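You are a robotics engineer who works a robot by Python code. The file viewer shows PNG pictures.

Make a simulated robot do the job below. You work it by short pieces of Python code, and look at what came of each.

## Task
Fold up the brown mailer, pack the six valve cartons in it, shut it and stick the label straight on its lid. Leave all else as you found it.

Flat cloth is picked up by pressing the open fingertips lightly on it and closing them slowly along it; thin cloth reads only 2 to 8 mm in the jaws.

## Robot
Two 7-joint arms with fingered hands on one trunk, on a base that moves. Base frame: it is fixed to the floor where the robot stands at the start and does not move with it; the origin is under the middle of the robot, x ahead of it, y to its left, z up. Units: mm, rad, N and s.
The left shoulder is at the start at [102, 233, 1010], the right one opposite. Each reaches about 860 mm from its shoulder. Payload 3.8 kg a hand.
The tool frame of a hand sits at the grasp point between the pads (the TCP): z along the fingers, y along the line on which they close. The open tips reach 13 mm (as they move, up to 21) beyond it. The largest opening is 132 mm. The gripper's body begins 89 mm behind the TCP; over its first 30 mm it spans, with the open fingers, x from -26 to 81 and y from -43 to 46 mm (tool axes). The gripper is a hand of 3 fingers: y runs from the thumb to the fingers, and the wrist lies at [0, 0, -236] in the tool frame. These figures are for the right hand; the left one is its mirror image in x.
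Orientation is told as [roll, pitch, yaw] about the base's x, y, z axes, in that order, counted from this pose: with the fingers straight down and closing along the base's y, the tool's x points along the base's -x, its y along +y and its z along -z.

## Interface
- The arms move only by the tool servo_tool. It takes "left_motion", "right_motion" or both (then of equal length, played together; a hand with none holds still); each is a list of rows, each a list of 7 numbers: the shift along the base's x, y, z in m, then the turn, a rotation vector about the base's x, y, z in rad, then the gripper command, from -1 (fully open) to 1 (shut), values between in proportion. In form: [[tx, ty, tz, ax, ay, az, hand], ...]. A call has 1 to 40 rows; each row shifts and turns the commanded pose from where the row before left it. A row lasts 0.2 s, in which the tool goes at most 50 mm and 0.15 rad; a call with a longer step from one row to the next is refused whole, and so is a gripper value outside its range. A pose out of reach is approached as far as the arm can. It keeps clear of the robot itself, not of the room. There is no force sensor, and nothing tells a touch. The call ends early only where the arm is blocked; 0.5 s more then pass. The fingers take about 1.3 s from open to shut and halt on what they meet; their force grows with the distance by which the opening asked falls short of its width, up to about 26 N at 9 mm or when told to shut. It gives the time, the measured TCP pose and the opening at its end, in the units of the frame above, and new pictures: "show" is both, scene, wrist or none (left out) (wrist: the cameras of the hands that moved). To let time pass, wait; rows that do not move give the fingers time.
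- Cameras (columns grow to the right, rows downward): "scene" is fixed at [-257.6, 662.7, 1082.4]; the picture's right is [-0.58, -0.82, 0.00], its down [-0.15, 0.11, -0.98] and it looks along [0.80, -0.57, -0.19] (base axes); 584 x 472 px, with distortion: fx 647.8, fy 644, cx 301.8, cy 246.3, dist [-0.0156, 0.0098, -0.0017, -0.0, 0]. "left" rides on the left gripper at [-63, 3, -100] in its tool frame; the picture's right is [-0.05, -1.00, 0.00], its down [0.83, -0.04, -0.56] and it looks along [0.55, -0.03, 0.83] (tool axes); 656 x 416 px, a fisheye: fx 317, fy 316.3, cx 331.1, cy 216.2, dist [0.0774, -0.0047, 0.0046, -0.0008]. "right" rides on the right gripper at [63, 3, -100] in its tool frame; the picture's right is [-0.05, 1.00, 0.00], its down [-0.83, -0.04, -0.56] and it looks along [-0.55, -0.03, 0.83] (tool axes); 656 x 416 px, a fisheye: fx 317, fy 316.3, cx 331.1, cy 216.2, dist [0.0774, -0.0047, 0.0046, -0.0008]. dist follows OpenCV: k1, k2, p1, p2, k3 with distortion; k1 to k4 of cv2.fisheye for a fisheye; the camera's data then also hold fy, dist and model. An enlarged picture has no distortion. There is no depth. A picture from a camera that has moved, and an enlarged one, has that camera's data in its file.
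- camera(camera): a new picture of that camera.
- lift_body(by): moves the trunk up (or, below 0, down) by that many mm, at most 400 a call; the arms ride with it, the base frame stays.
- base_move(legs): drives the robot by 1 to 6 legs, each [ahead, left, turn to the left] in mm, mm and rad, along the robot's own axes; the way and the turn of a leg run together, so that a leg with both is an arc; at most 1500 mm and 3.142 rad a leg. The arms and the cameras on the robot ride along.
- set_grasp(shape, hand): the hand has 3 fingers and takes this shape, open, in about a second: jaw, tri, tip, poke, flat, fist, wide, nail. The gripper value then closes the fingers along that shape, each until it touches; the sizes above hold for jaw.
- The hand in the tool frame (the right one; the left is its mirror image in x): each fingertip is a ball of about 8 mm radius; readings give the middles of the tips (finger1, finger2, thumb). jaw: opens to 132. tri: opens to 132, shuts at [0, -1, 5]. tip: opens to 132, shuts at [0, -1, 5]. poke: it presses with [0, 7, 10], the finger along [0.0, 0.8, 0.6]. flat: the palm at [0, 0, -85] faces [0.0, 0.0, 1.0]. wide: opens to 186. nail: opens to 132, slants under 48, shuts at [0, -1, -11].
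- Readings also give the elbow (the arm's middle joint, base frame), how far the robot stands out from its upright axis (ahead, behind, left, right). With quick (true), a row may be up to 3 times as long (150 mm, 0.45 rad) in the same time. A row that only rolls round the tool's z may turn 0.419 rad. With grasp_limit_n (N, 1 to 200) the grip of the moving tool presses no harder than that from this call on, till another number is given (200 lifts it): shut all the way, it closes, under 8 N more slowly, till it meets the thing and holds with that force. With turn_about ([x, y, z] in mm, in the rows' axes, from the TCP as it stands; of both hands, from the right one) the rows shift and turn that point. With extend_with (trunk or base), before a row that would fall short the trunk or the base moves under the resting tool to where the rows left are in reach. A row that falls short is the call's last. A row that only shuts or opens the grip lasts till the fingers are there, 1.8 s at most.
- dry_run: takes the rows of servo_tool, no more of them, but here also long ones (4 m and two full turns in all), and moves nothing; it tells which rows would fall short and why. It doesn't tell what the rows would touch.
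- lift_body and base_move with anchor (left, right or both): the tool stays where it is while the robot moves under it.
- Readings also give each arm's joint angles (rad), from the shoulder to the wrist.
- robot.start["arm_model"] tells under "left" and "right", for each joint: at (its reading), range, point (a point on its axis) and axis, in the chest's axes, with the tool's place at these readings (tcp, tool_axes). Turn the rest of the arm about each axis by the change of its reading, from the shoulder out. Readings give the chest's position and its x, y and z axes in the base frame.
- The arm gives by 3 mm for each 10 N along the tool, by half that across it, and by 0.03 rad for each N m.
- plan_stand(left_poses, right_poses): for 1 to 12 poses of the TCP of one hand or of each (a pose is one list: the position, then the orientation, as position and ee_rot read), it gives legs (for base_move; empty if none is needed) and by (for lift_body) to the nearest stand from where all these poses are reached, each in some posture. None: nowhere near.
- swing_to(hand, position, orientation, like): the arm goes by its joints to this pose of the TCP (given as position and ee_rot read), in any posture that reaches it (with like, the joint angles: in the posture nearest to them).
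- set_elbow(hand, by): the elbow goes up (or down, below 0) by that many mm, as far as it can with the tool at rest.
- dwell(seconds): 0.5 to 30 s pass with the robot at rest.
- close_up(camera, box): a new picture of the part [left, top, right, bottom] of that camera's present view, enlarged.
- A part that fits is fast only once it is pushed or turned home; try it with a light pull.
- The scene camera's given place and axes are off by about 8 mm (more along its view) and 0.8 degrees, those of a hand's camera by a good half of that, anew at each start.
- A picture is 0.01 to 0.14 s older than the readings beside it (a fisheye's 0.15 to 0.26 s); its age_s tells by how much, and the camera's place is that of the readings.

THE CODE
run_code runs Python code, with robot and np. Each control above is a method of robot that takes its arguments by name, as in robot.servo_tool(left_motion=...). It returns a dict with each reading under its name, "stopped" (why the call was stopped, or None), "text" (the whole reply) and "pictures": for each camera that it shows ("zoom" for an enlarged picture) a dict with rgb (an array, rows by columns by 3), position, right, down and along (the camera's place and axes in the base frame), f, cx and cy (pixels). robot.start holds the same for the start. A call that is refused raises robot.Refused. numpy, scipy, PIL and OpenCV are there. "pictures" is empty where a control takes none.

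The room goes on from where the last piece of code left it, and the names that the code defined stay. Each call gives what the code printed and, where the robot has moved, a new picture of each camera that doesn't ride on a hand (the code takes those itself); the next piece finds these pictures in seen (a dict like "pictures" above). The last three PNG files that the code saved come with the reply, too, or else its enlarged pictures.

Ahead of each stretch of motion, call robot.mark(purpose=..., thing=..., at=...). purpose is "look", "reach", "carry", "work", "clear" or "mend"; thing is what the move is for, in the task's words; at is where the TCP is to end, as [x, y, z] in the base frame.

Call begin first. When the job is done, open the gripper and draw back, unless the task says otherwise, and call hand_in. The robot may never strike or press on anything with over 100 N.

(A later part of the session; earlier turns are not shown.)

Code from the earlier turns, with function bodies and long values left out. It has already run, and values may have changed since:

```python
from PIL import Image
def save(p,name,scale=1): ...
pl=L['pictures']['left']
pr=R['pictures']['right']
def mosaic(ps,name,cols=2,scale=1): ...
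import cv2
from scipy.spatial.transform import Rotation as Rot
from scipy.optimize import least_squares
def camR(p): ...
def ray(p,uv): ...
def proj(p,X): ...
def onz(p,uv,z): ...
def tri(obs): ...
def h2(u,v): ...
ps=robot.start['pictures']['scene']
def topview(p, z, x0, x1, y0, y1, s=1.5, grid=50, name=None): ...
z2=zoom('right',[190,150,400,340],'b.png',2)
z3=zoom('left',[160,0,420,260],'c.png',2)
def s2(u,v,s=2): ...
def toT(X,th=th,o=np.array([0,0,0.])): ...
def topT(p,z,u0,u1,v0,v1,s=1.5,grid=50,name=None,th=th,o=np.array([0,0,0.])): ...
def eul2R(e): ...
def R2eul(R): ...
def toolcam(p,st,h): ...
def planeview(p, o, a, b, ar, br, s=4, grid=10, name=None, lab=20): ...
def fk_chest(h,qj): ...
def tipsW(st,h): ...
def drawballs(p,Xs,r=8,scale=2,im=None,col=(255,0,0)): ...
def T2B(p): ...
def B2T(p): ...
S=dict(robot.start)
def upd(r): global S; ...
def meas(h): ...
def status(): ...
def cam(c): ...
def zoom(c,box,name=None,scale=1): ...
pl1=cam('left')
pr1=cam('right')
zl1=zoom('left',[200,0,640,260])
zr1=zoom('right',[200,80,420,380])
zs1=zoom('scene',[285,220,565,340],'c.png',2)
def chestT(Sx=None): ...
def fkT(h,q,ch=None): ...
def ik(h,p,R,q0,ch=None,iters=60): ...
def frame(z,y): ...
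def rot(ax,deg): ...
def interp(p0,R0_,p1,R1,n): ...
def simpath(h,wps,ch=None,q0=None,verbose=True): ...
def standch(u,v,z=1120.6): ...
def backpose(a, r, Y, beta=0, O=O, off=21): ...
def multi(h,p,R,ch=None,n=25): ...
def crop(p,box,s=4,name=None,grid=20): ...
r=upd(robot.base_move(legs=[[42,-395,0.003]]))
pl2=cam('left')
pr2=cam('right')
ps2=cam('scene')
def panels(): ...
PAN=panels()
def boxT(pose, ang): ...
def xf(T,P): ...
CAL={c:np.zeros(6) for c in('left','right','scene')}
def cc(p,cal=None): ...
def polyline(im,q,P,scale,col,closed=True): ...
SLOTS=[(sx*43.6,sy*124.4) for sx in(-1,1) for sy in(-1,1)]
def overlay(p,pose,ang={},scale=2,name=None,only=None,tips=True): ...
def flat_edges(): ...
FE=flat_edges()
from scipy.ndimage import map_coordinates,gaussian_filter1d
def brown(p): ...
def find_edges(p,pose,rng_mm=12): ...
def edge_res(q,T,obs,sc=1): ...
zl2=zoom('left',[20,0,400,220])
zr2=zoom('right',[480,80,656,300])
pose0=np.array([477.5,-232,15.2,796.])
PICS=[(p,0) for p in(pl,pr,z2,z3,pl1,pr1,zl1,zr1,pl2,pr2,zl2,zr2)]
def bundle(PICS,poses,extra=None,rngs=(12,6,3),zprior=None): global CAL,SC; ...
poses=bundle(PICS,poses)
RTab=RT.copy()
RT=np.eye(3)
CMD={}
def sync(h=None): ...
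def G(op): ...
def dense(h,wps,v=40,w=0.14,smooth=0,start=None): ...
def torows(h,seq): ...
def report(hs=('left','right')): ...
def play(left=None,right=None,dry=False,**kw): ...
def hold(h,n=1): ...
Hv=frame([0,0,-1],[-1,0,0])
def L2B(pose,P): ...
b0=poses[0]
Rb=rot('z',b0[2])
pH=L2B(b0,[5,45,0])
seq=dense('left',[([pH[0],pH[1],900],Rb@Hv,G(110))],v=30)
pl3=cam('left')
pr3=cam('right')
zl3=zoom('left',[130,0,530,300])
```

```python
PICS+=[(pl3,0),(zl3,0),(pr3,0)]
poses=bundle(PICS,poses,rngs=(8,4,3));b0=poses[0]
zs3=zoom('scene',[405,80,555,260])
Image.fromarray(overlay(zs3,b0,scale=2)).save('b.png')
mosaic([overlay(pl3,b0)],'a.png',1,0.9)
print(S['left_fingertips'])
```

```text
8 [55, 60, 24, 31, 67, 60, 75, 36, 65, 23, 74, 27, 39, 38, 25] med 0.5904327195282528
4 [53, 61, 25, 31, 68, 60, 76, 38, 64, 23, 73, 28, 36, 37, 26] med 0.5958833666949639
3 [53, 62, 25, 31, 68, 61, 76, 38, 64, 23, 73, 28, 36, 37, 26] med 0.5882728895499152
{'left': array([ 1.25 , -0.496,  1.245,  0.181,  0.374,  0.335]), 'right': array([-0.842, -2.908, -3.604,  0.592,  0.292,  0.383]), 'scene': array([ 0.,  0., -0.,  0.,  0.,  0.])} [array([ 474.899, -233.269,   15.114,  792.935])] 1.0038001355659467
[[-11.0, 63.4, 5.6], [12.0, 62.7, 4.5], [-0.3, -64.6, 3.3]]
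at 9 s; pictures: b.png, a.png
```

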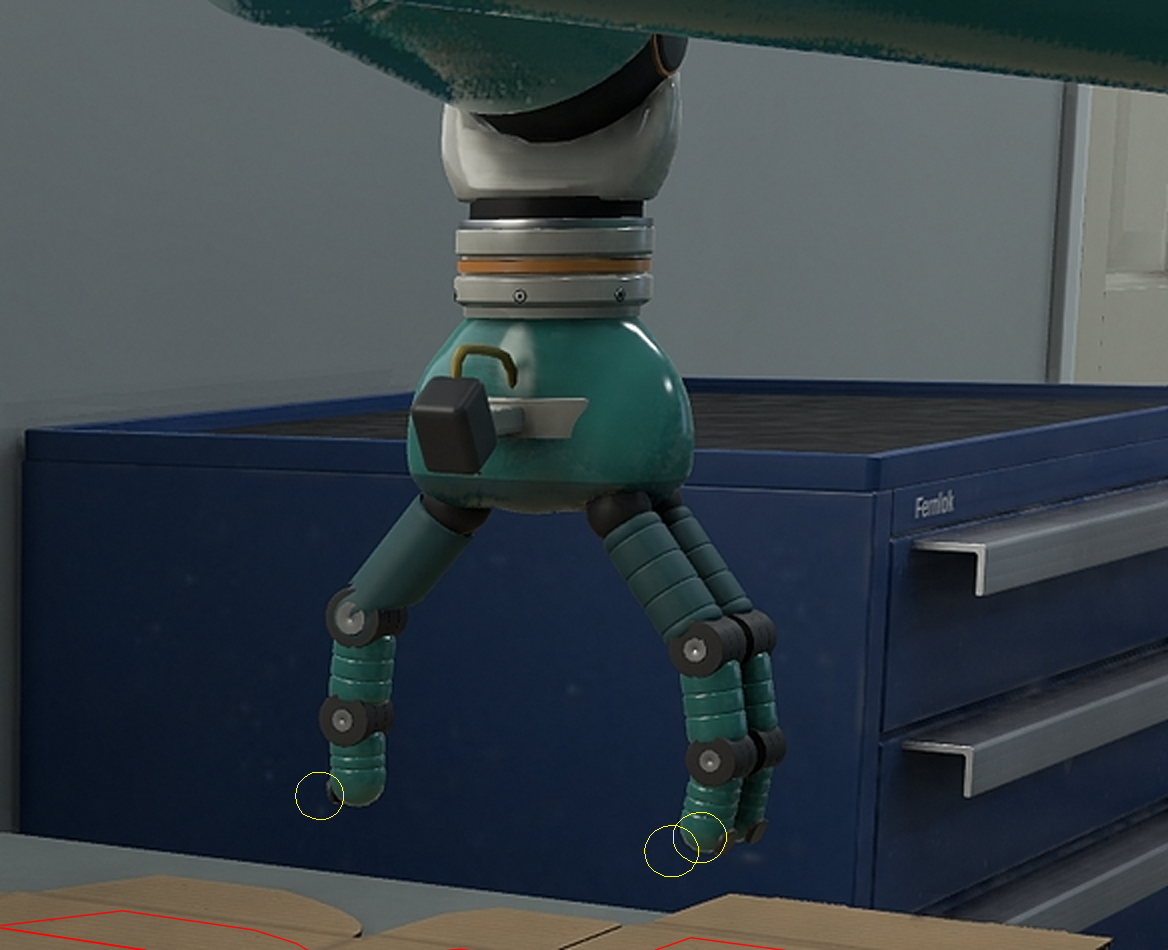

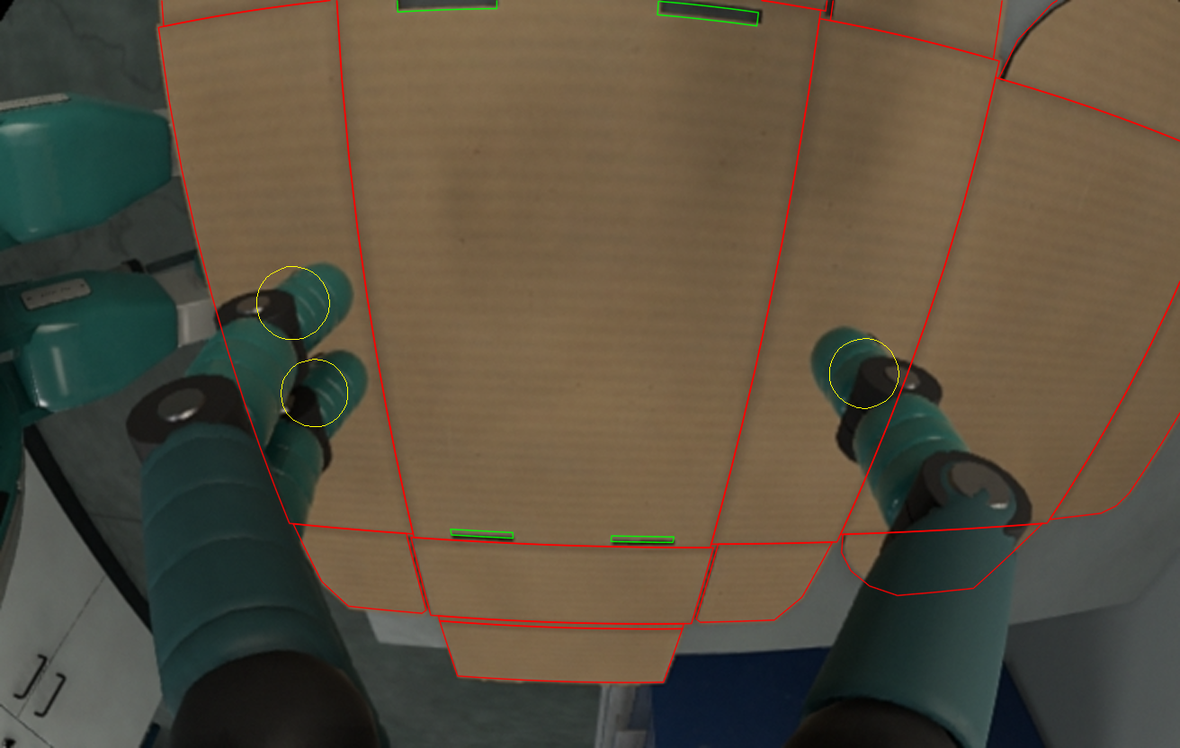

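```python
za=zoom('left',[120,120,240,250]);zb=zoom('left',[420,150,540,280])
zc=zoom('right',[450,120,570,250]);zd=zoom('right',[110,160,230,290])
ims=[]
for z in(za,zb,zc,zd):
    im=np.ascontiguousarray(z['rgb'].astype(np.uint8));T_=tipsW(S,z['cam']);R_=meas(z['cam'])[1]
    drawballs(z,T_,8,1,im,(255,255,0));drawballs(z,T_+8*R_[:,2],8,1,im,(255,0,0));ims.append(im)
mosaic(ims,'a.png',2)
```

```text
at 9 s; pictures: a.png
```

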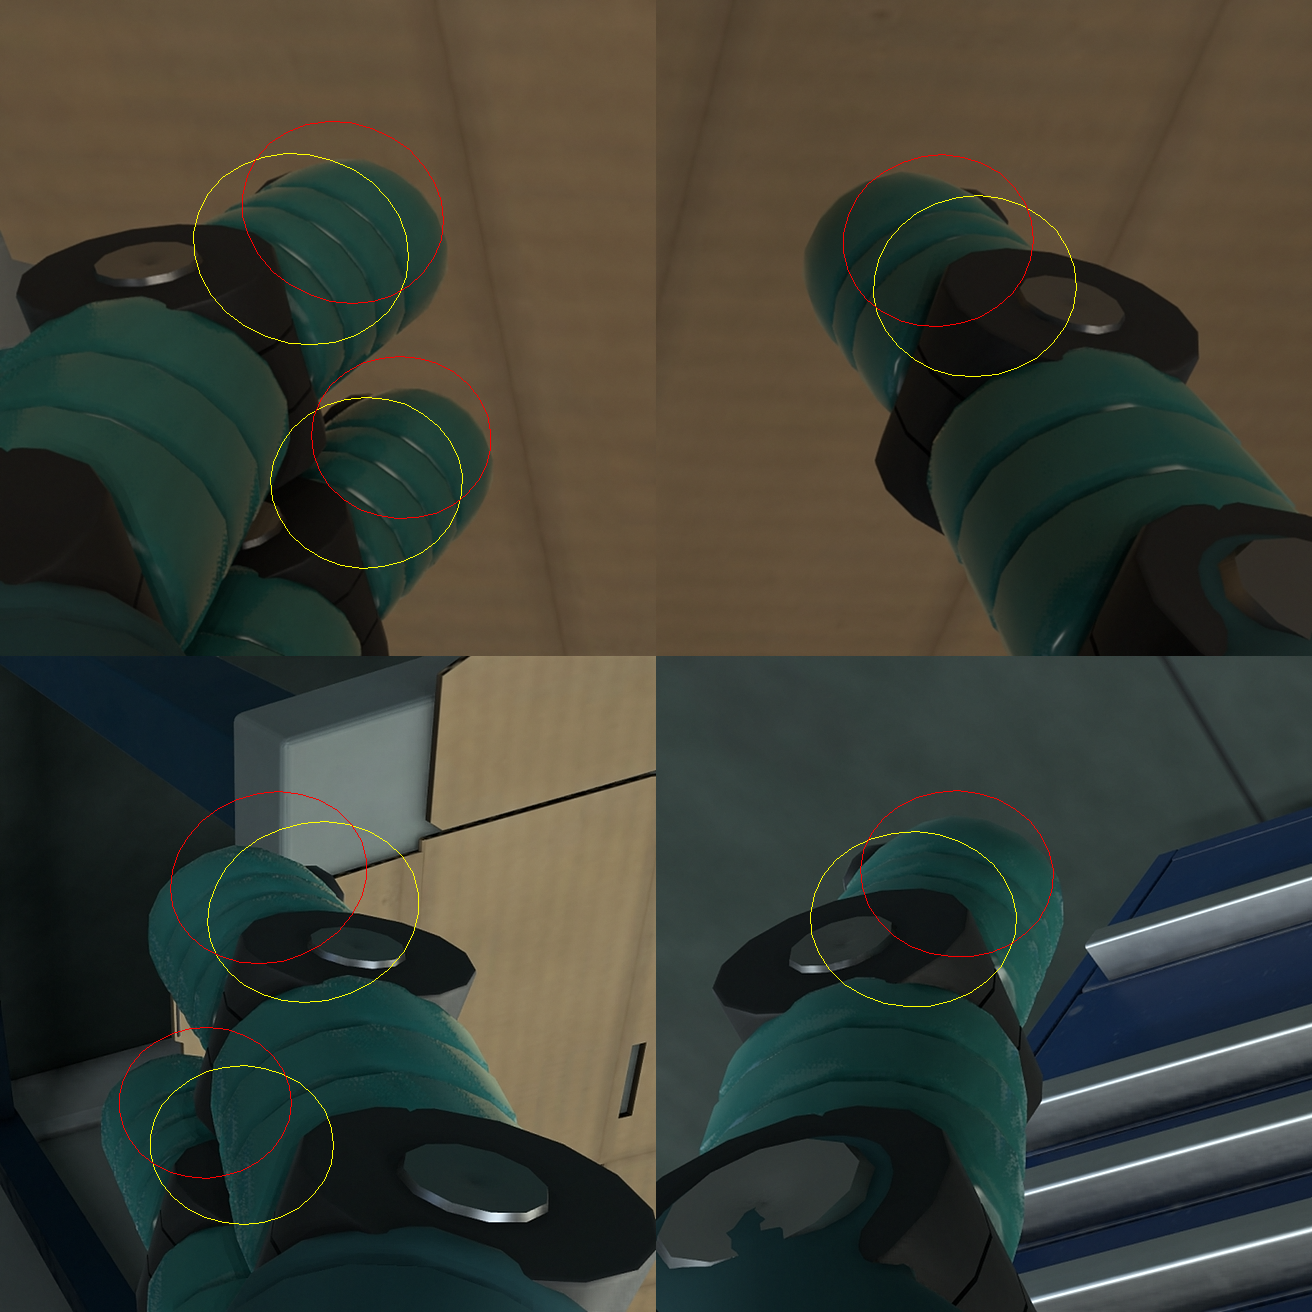

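```python
sync()
pH=L2B(b0,[5,45,0]);Rb=rot('z',b0[2])
CMD['left']=(CMD['left'][0],CMD['left'][1],G(110))
robot.mark(purpose='reach',thing='brown mailer',at=[pH[0],pH[1],805])
play(left=dense('left',[([pH[0],pH[1],822],Rb@Hv,None,30),([pH[0],pH[1],804],None,None,6)]))
print(S['left_fingertips'],tipsW(S,'left'))
pl4=cam('left');zs4=zoom('scene',[405,190,555,330],'b.png',1.5)
overlay(pl4,b0,scale=1.8,name='a.png');
```

```text
left [ 469.9 -187.8  815.3] meas-cmd [ 1.9  0.7 11.3] rot [-0.1  0.  -0.1] open 109.1 q [ 1.66  1.24 -1.46  2.07 -1.66  1.29  1.48] elb [ 346.   69. 1135.]
t 10.8 stopped: None
[[-12.0, 63.2, 4.5], [11.7, 64.2, 4.7], [-0.3, -64.6, 3.3]] [[ 405.743 -192.538  810.839]
 [ 410.897 -215.693  810.688]
 [ 532.23  -170.835  811.935]]
at 11 s; pictures: scene, b.png, a.png
```

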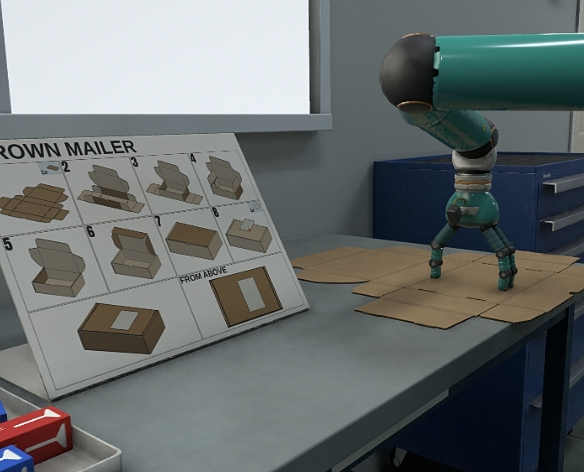

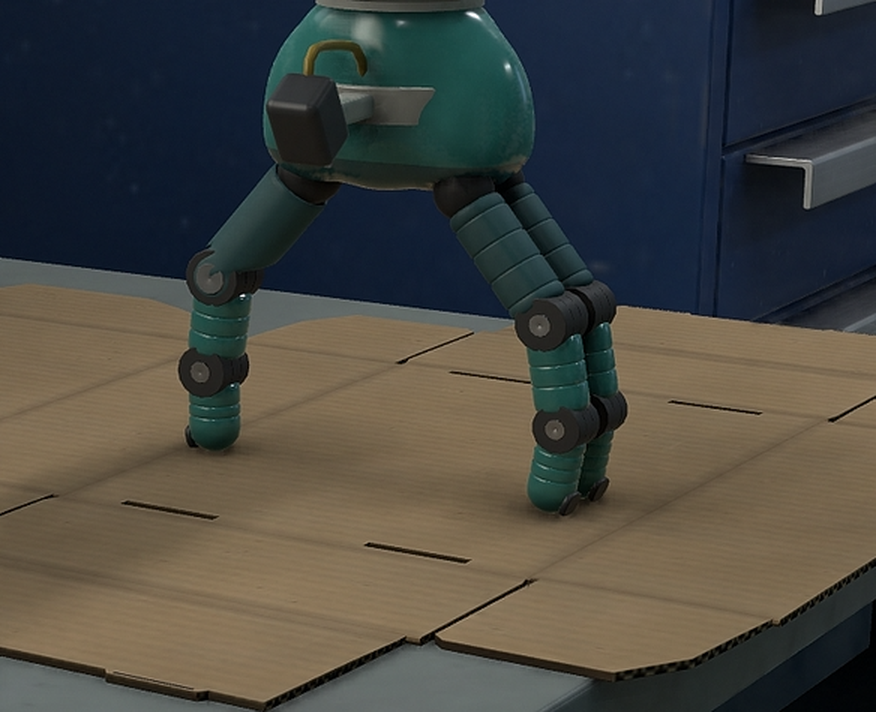

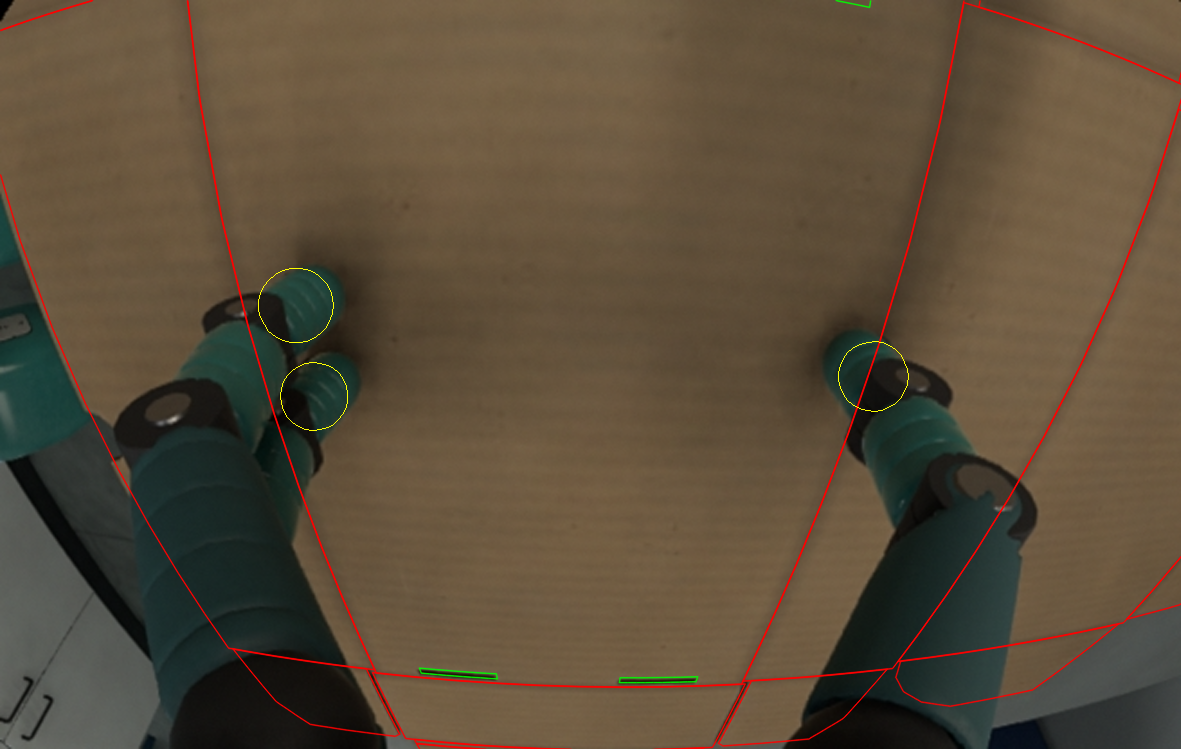

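```python
ZB=793.;ZT=790.
c1=onz(cc(pl2),s2(667,243,1.8),ZT)[0];c2=onz(cc(z2),s2(181,432),ZT)[0];e2=onz(cc(z2),s2(748,1310),ZT)[0];f2=onz(cc(z3),s2(350,1311),ZT)[0]
for n,X in(('corner',c1),('corner',c2),('right edge',e2),('front edge',f2)): print(n,X.round(1),(X@RTab).round(1))
X,e=tri([(cc(pr),np.array((187.3,246))),(cc(pr2),s2(636,1887-748*1-0,1.8)*0+s2(632,1140-748,1.8))]);print('handle',X.round(),(X@RTab).round(),e)
X,e=tri([(cc(ps2),np.array((535,167.5))),(cc(pr2),s2(722,1398-748,1.8))]);print('cab top corner',X.round(),(X@RTab).round(),e)
goal=np.array([452,-355,0,ZB])
for nm,P in(('ball',[135,-117,0]),('wall corner',[158,-128,0]),('wrist',[143,-367,0]),('base FR',[-82,-131,0]),('base BR',[82,-131,0]),('front TL',[-158,128,0])): print(nm,(L2B(goal,P)@RTab).round())
```

```text
corner [ 414.5 -509.5  790. ] [ 266.4 -600.3  790. ]
corner [ 413.  -509.8  790. ] [ 264.9 -600.2  790. ]
right edge [ 703.6 -430.7  790. ] [ 566.1 -600.2  790. ]
front edge [253.1  70.9 790. ] [262.8   2.1 790. ]
handle [ 694. -731.  530.] [ 478. -887.  530.] [10.655813381583657, 10.356093220085205]
cab top corner [ 680. -680.  975.] [ 478. -835.  975.] [2.56623457596917, 4.28543998207772]
ball [ 443. -609.  793.]
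wall corner [ 462. -626.  793.]
wrist [ 385. -853.  793.]
base FR [ 230. -566.  793.]
base BR [ 388. -609.  793.]
front TL [ 224. -296.  793.]
at 11 s; pictures: none, as the robot has not moved
```

```python
goal=np.array([452.7,-350.6,-7,ZB]);Rg=rot('z',goal[2])
def LP(pose,p,R): return L2B(pose,p),rot('z',pose[2])@R
def backL(a,r,Y,off=21,beta=0):
    Ra=rot('y',-a);rad=Ra@[1,0,0];n=Ra@[0,0,-1]
    p=np.array([82.5,Y,0])+rad*r+n*(off+3)
    z=np.array([0,1,0])*np.cos(np.radians(beta))-n*np.sin(np.radians(beta))
    return p,frame(z,-rad)
pH2=L2B(goal,[5,45,0]);c=CMD['left']
slide=dense('left',[([c[0][0],c[0][1],811],None,None,10),([pH2[0]-1.5,pH2[1],811],Rg@Hv,None,16)],w=0.06)
pre=LP(goal,[148,-250,70],backL(0,66,0)[1])
rs=dense('right',[(pre[0],pre[1],1)],v=30,w=0.12)
play(right=rs,dry=True)
ch=chestT()
for m,q,e in multi('right',*pre,ch,20)[:5]: print(round(m,2),q.round(2),e.round())
for a in(-5,40,90,130):
    o=multi('right',*LP(goal,*backL(a,66,-125)),ch,12)
    print(a,[(round(m,2),q.round(2).tolist(),e.round().tolist()) for m,q,e in o[:1]])
full=dense('right',[(pre[0],pre[1],1),LP(goal,[148,-250,-30],pre[1]@np.eye(3))[:1]+(pre[1],)]+[LP(goal,*backL(a,66,-125)) for a in(-5,30,60,90,130)],v=60,w=0.25)
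play(right=full,dry=True)
```

```text
17 rows; dry: every row is in reach
right fingertips at the last pose, as now bent (base frame): [[496.0, -603.0, 851.0], [496.0, -603.0, 875.0], [644.0, -622.0, 863.0]]
0.74 [ 0.93  1.14 -0.91  1.18 -0.07  1.27 -0.46] [ 273. -880.  995.]
0.72 [ 1.17  1.21 -1.38  1.18  0.25  1.28 -0.67] [ 300. -879. 1038.]
0.68 [ 0.76  0.96 -0.44  1.17 -0.47  1.33 -0.22] [ 252. -862.  942.]
0.63 [ 0.73  0.89 -0.29  1.16 -0.61  1.38 -0.15] [ 247. -849.  923.]
0.62 [ 0.72  0.87 -0.26  1.16 -0.64  1.39 -0.13] [ 247. -847.  920.]
-5 [(np.float64(0.85), [1.16, 0.83, -1.43, 0.96, 0.27, 1.16, -0.7], [339.0, -795.0, 960.0])]
40 [(np.float64(0.95), [0.93, 0.85, -0.82, 1.18, -0.3, 1.05, -1.1], [296.0, -819.0, 933.0])]
90 [(np.float64(1.01), [0.71, 0.84, -0.48, 1.51, -0.62, 0.98, -1.69], [242.0, -837.0, 906.0])]
130 [(np.float64(0.7), [0.48, 0.42, 0.04, 1.69, -1.23, 1.31, -2.04], [172.0, -749.0, 820.0])]
26 rows; dry: every row is in reach
right fingertips at the last pose, as now bent (base frame): [[553.0, -482.0, 810.0], [535.0, -480.0, 795.0], [448.0, -471.0, 917.0]]
at 11 s; pictures: scene
```

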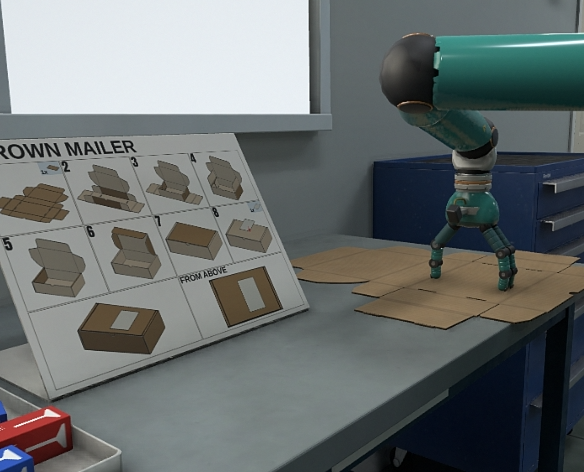

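```python
robot.mark(purpose='work',thing='brown mailer',at=[pH2[0],pH2[1],815])
play(left=slide,right=rs)
pl5=cam('left');pr5=cam('right');ps5=cam('scene')
mosaic([overlay(pl5,goal),overlay(pr5,goal)],'a.png',1,0.9)
zs5=zoom('scene',[400,190,584,340]);overlay(zs5,goal,scale=2,name='b.png');
```

```text
left [ 462.3 -306.5  816.3] meas-cmd [0.7 0.  5.3] rot [-0.1  0.2 -0. ] open 108.2 q [ 1.77  0.9  -1.48  1.98 -1.66  1.34  1.36] elb [ 408.  -21. 1122.]
right [ 568.5 -616.7  861.7] meas-cmd [-0.6  0.1 -1.3] rot [0.  0.2 0. ] open 0.4 q [ 0.7   0.68  0.04  1.17 -0.95  1.53  0.01] elb [ 244. -809.  884.]
t 15.4 stopped: None
at 16 s; pictures: scene, a.png, b.png
```

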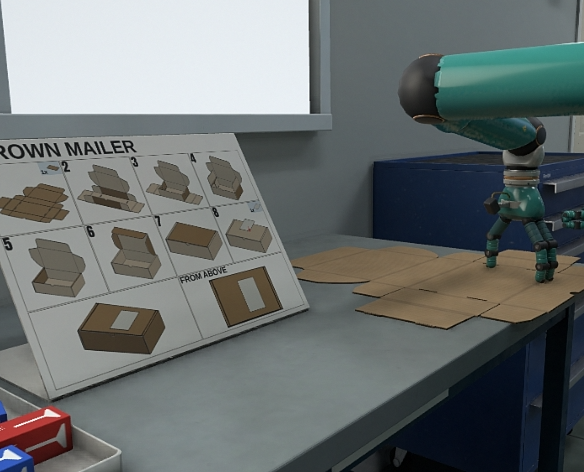

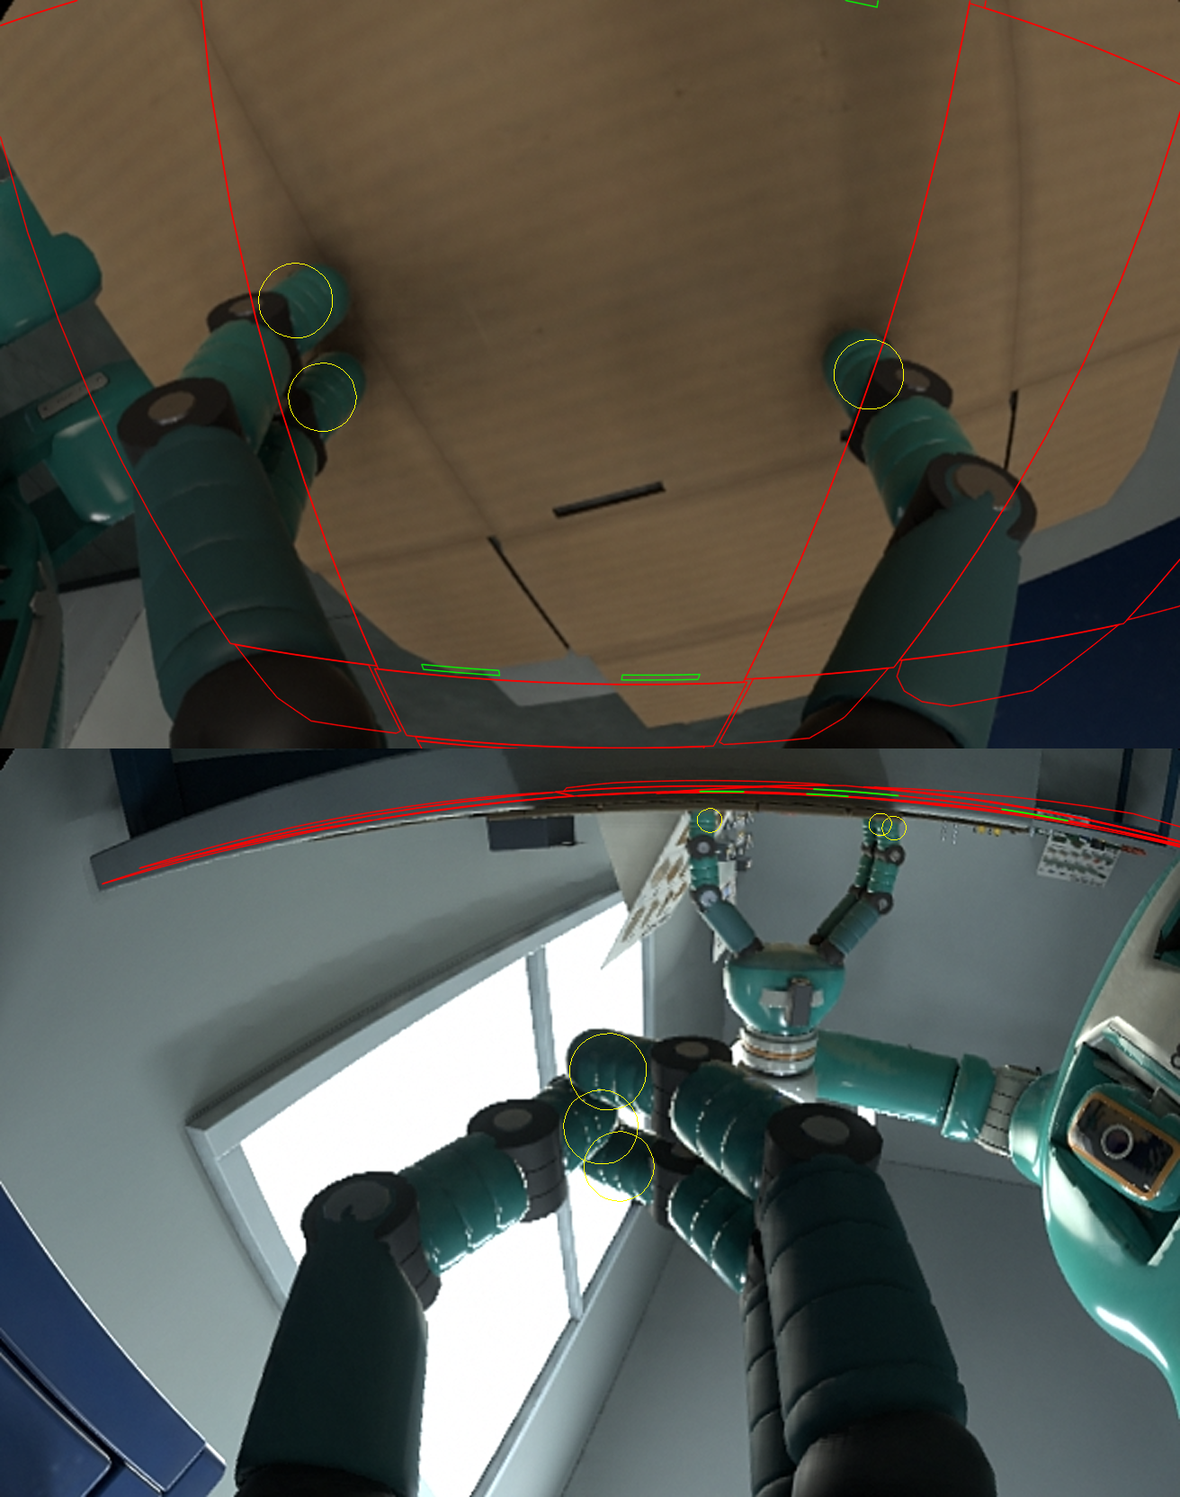

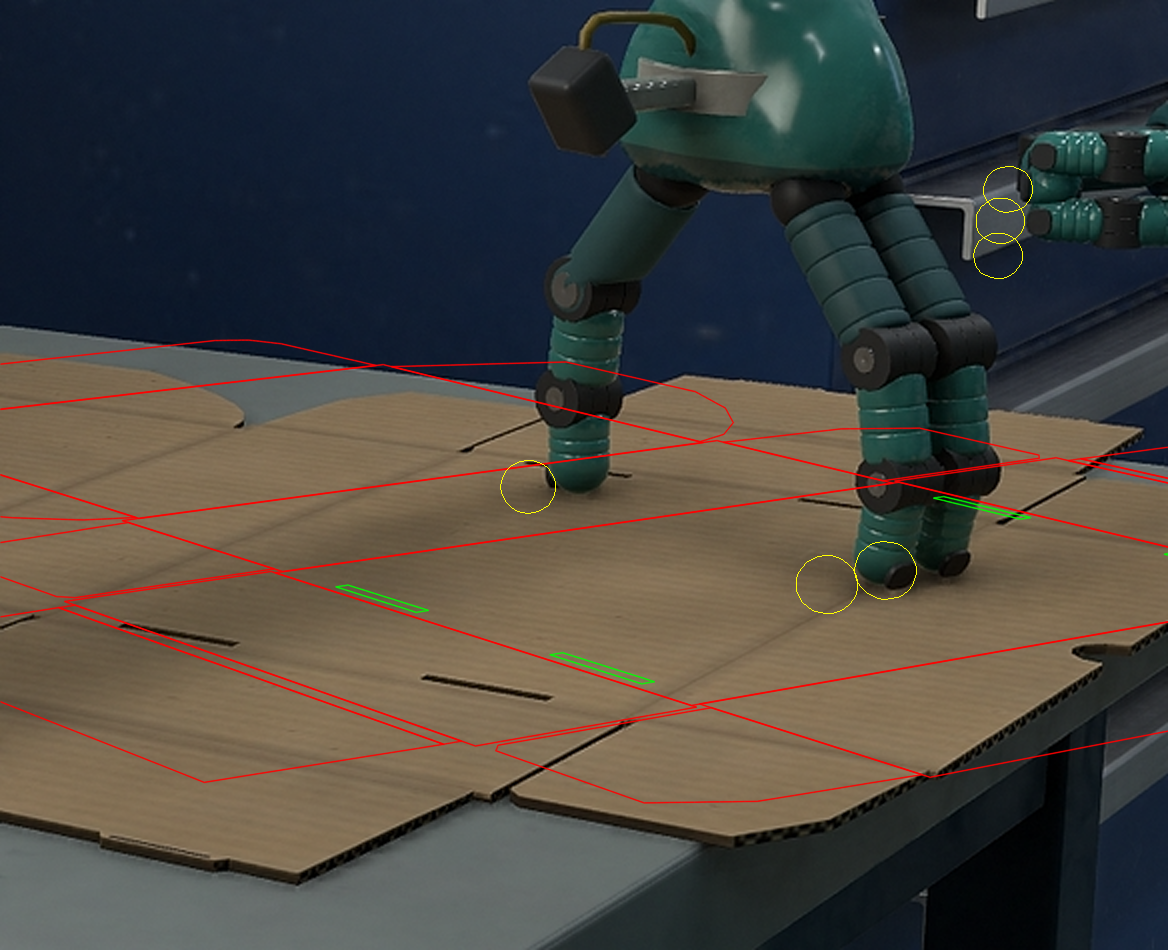

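```python
ims=[crop(p,[60,130,230,280],3) for p in(pl3,pl4,pl5)]+[crop(p,[430,160,600,310],3) for p in(pl3,pl4,pl5)]
mosaic(ims,'a.png',3)
zq=zoom('scene',[478,240,568,300],'b.png',2)
zq2=zoom('right',[370,0,520,110],'c.png',1.6)
print(S['left_fingertips'],S['right_fingertips'])
```

```text
[[-11.9, 62.5, 4.9], [12.5, 60.9, 4.1], [-0.3, -64.6, 3.3]] [[11.8, 1.5, 4.5], [-12.0, 3.0, 3.7], [-0.2, -0.6, 2.1]]
at 16 s; pictures: a.png, b.png, c.png
```

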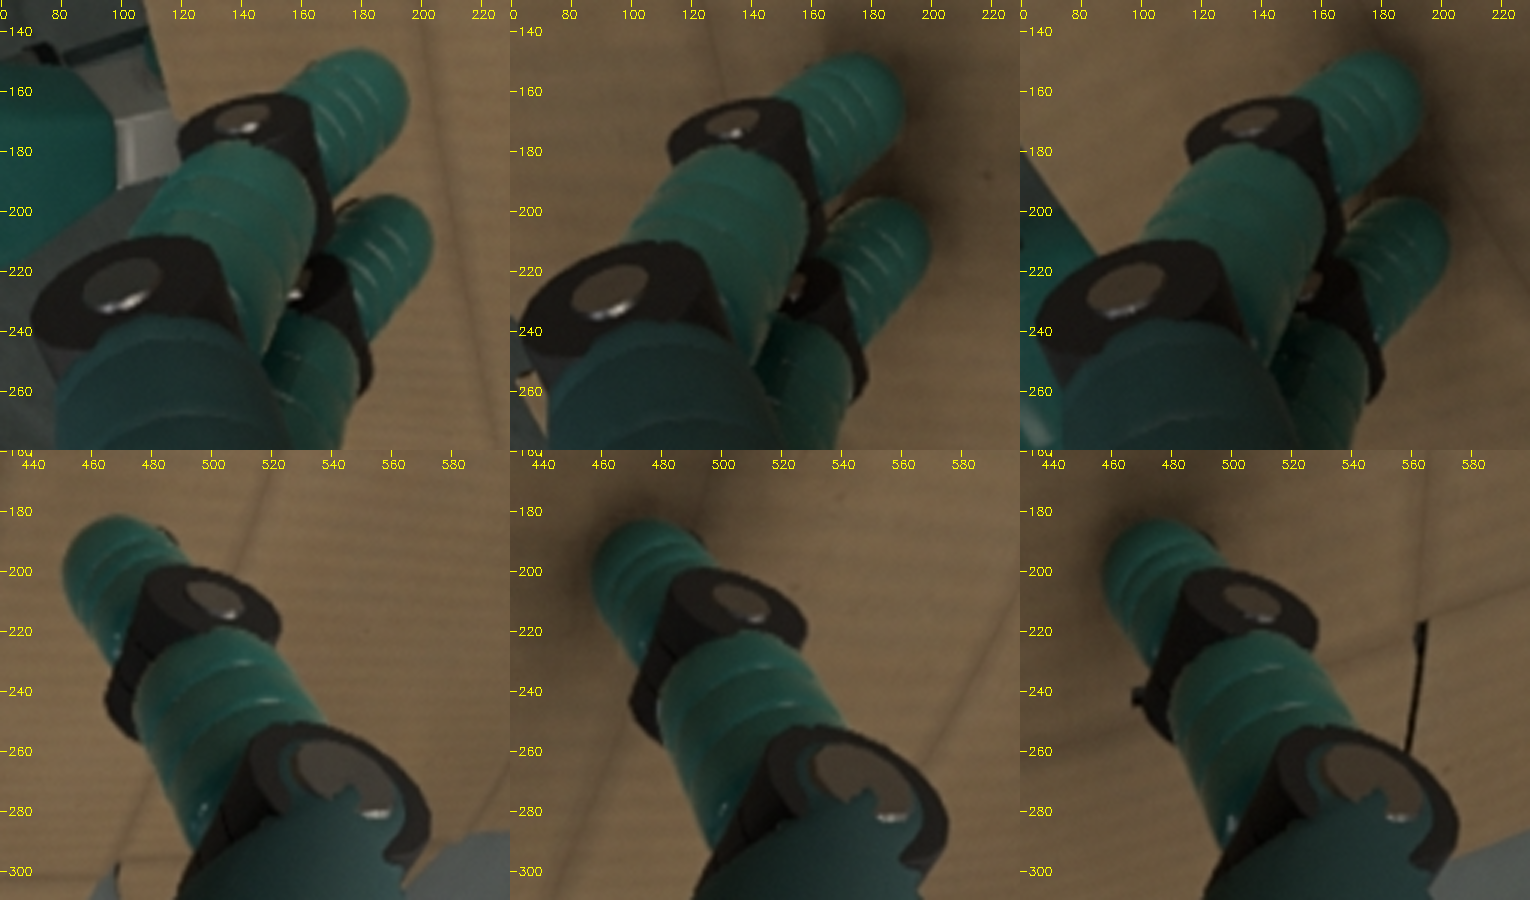

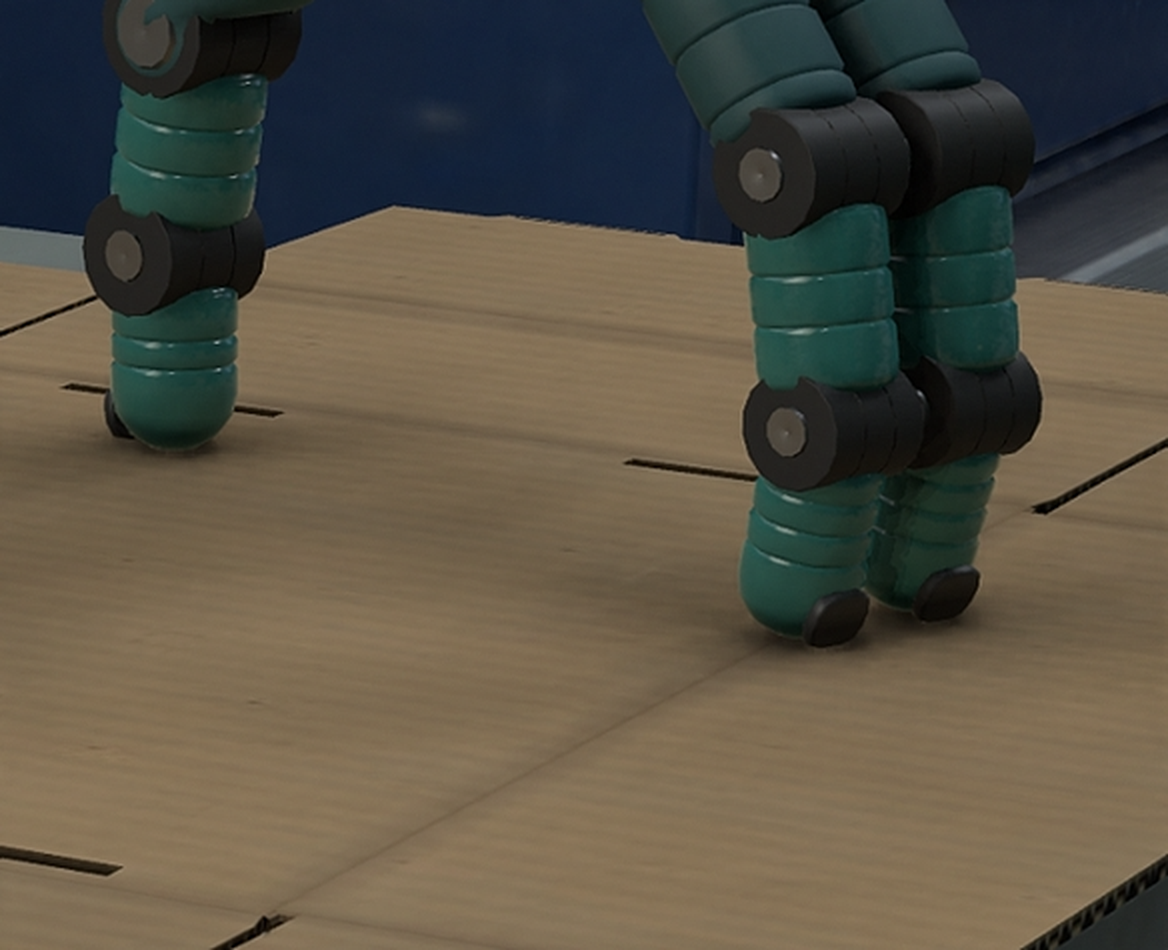

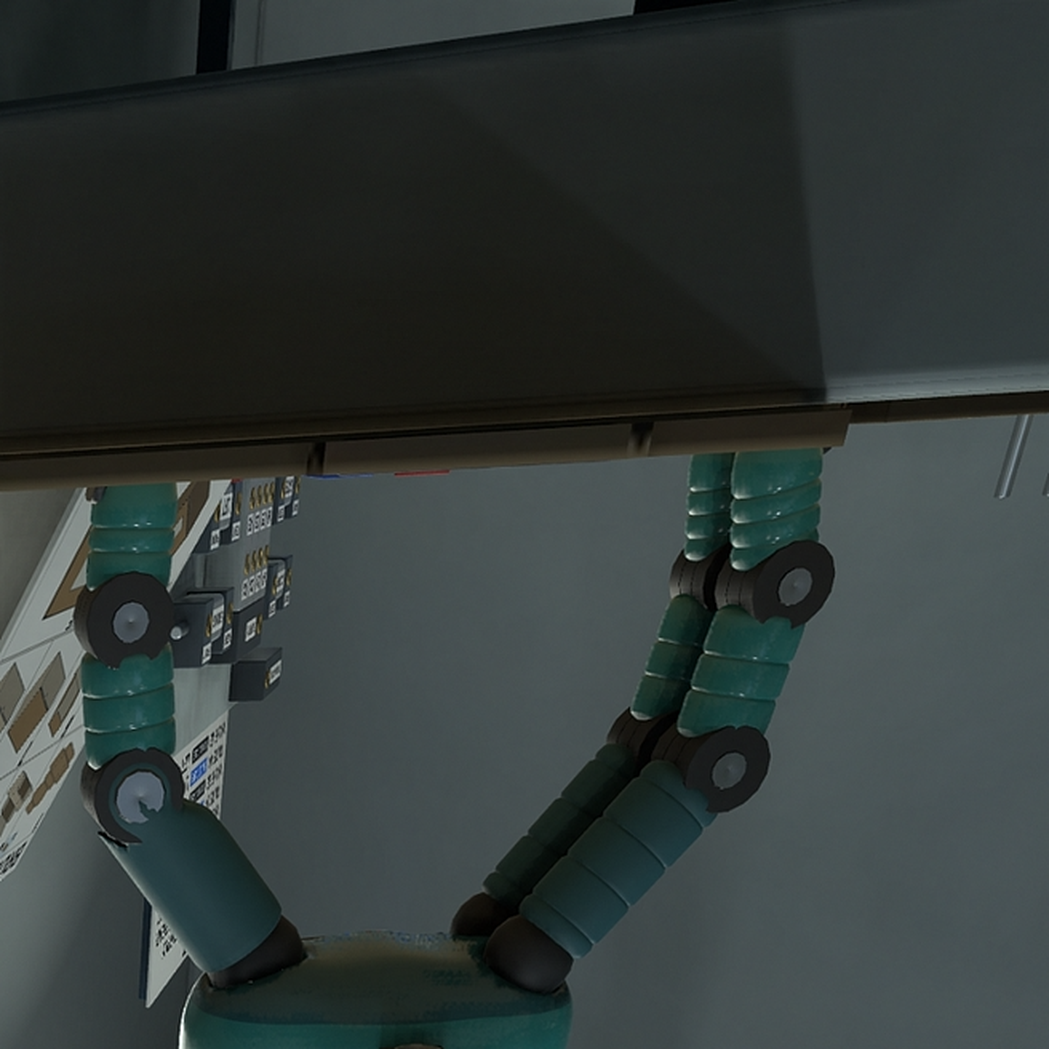

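```python
PTS=[]  # (pic, kind, data, uv, sigma_mm)
for z,i,uv in((za,0,(343,253)),(za,1,(398,471)),(zb,2,(247,261)),(zc,0,(251,278)),(zc,1,(191,477)),(zd,2,(307,248))):
    PTS.append((z,'w',tipsW(z['S'],z['cam'])[i],np.array(uv,float),0.5))
PTS.append((zq2,'b',(0,[-76.8,-288.5,0]),s2(845,446,1.6),0.3))
# scene points of the flat blank in zs1 (2x)
for uv,P in(((669,678),(-76.8,288.5)),((289,599),(76.8,288.5)),((795,553),(-43.6,124.4)),((591,518),(43.6,124.4)),((857,408),(43.6,-124.4)),((928,348),(76.8,-288.5)),((889,577),(-84,128)),((495,506),(84,128)),((781,396),(84,-128)),((635,379),(158.5,-124)),((353,476),(158.5,124))):
    PTS.append((zs1,'b',(0,[*P,0]),s2(*uv),0.7))
Sx=zs5['S']
for uv,X in(((580,465),tipsW(Sx,'left')[2]),((886,558),tipsW(Sx,'left')[0]),((1052,153),tipsW(Sx,'right')[1]),((1050,220),tipsW(Sx,'right')[0])):
    PTS.append((zs5,'w',X,s2(*uv),1.0))
def ptres(q,X,uv):
    d=ray(q,uv)[0];v=X-q['position'];e=v-d*(v@d);return np.array([e@q['right'],e@q['down']])
def bundle(PICS,poses,rngs=(6,3),free_f=False):
    global CAL,SC
    for rg in rngs:
        OB=[find_edges(p,poses[e],rg) for p,e in PICS]
        def unpack(x):
            return {'left':x[:6],'right':x[6:12],'scene':x[12:18]},[np.r_[x[20+3*i:23+3*i],x[18]] for i in range(len(poses))],x[19]
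        def f(x):
            cal,ps_,sc=unpack(x);r=[];Tb=[boxT(p,{})['base'] for p in ps_]
            for (p,e),o in zip(PICS,OB): r.append(edge_res(cc(p,cal),Tb[e],o,sc)*(317/p['f'])**.5/3)
            for p,k,dat,uv,sg in PTS:
                X=dat if k=='w' else xf(Tb[dat[0]],np.array(dat[1])*sc)
                r.append(ptres(cc(p,cal),X,uv)/sg)
            r.append(x[:18]/np.r_[np.tile([4,4,8,.5,.5,.5],2),[8,8,16,.8,.8,.8]]);r.append([(sc-1)/.01])
            return np.concatenate(r)
        x0=np.r_[CAL['left'],CAL['right'],CAL['scene'],poses[0][3],1,np.concatenate([p[:3] for p in poses])]
        s=least_squares(f,x0,loss='soft_l1',f_scale=1.,x_scale='jac',max_nfev=25)
        CAL,poses,SC=unpack(s.x)
        ne=sum(len(o) for o in OB);print('edge med px',np.median(np.abs(s.fun[:ne]))*3,'pts',s.fun[ne:ne+2*len(PTS)].round(1))
    print(CAL,poses,SC);return poses
PICS+=[(pl4,0)]
poses=bundle(PICS,poses);b0=poses[0]
mosaic([overlay(pl5,b0),overlay(pr5,b0)],'a.png',1,0.9)
overlay(zs5,b0,scale=2,name='b.png');
```

```text
edge med px 0.6662483133241868 pts [-1.2 -2.1 -0.9 -1.7  2.5 -0.1 -1.6 -3.1 -1.2  0.1  0.9  2.9  1.  -0.5 -0.2  0.9 -2.3 -0.4  0.2  0.6  0.3  0.3 -0.9  0.5  0.4 -2.2  2.2 -1.6  2.5 -0.6 -1.4
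  0.4  0.2  0.   0.1  0.5 -0.2 -1.3 -1.2 -0.7  1.5  0.8 -0.7  0.7]
edge med px 0.6567495717872497 pts [-1.6 -2.1 -1.2 -1.7  2.4 -0.1 -1.8 -3.1 -1.3  0.1  1.   2.8  1.2 -0.4 -0.2  0.9 -2.4 -0.4  0.2  0.6  0.3  0.3 -0.8  0.5  0.5 -2.1  2.3 -1.6  2.5 -0.6 -1.4
  0.4  0.3  0.   0.1  0.5 -0.3 -1.3 -1.3 -0.7  1.5  0.7 -0.7  0.7]
{'left': array([ 0.237,  2.129, -6.992, -0.096,  0.402,  0.314]), 'right': array([-0.96 ,  1.796, -9.405,  0.48 ,  0.495,  0.385]), 'scene': array([-2.231, -1.762, -1.866, -0.216, -0.571,  0.784])} [array([ 475.371, -232.105,   15.136,  802.321])] 1.0024704592463731
at 16 s; pictures: a.png, b.png
```

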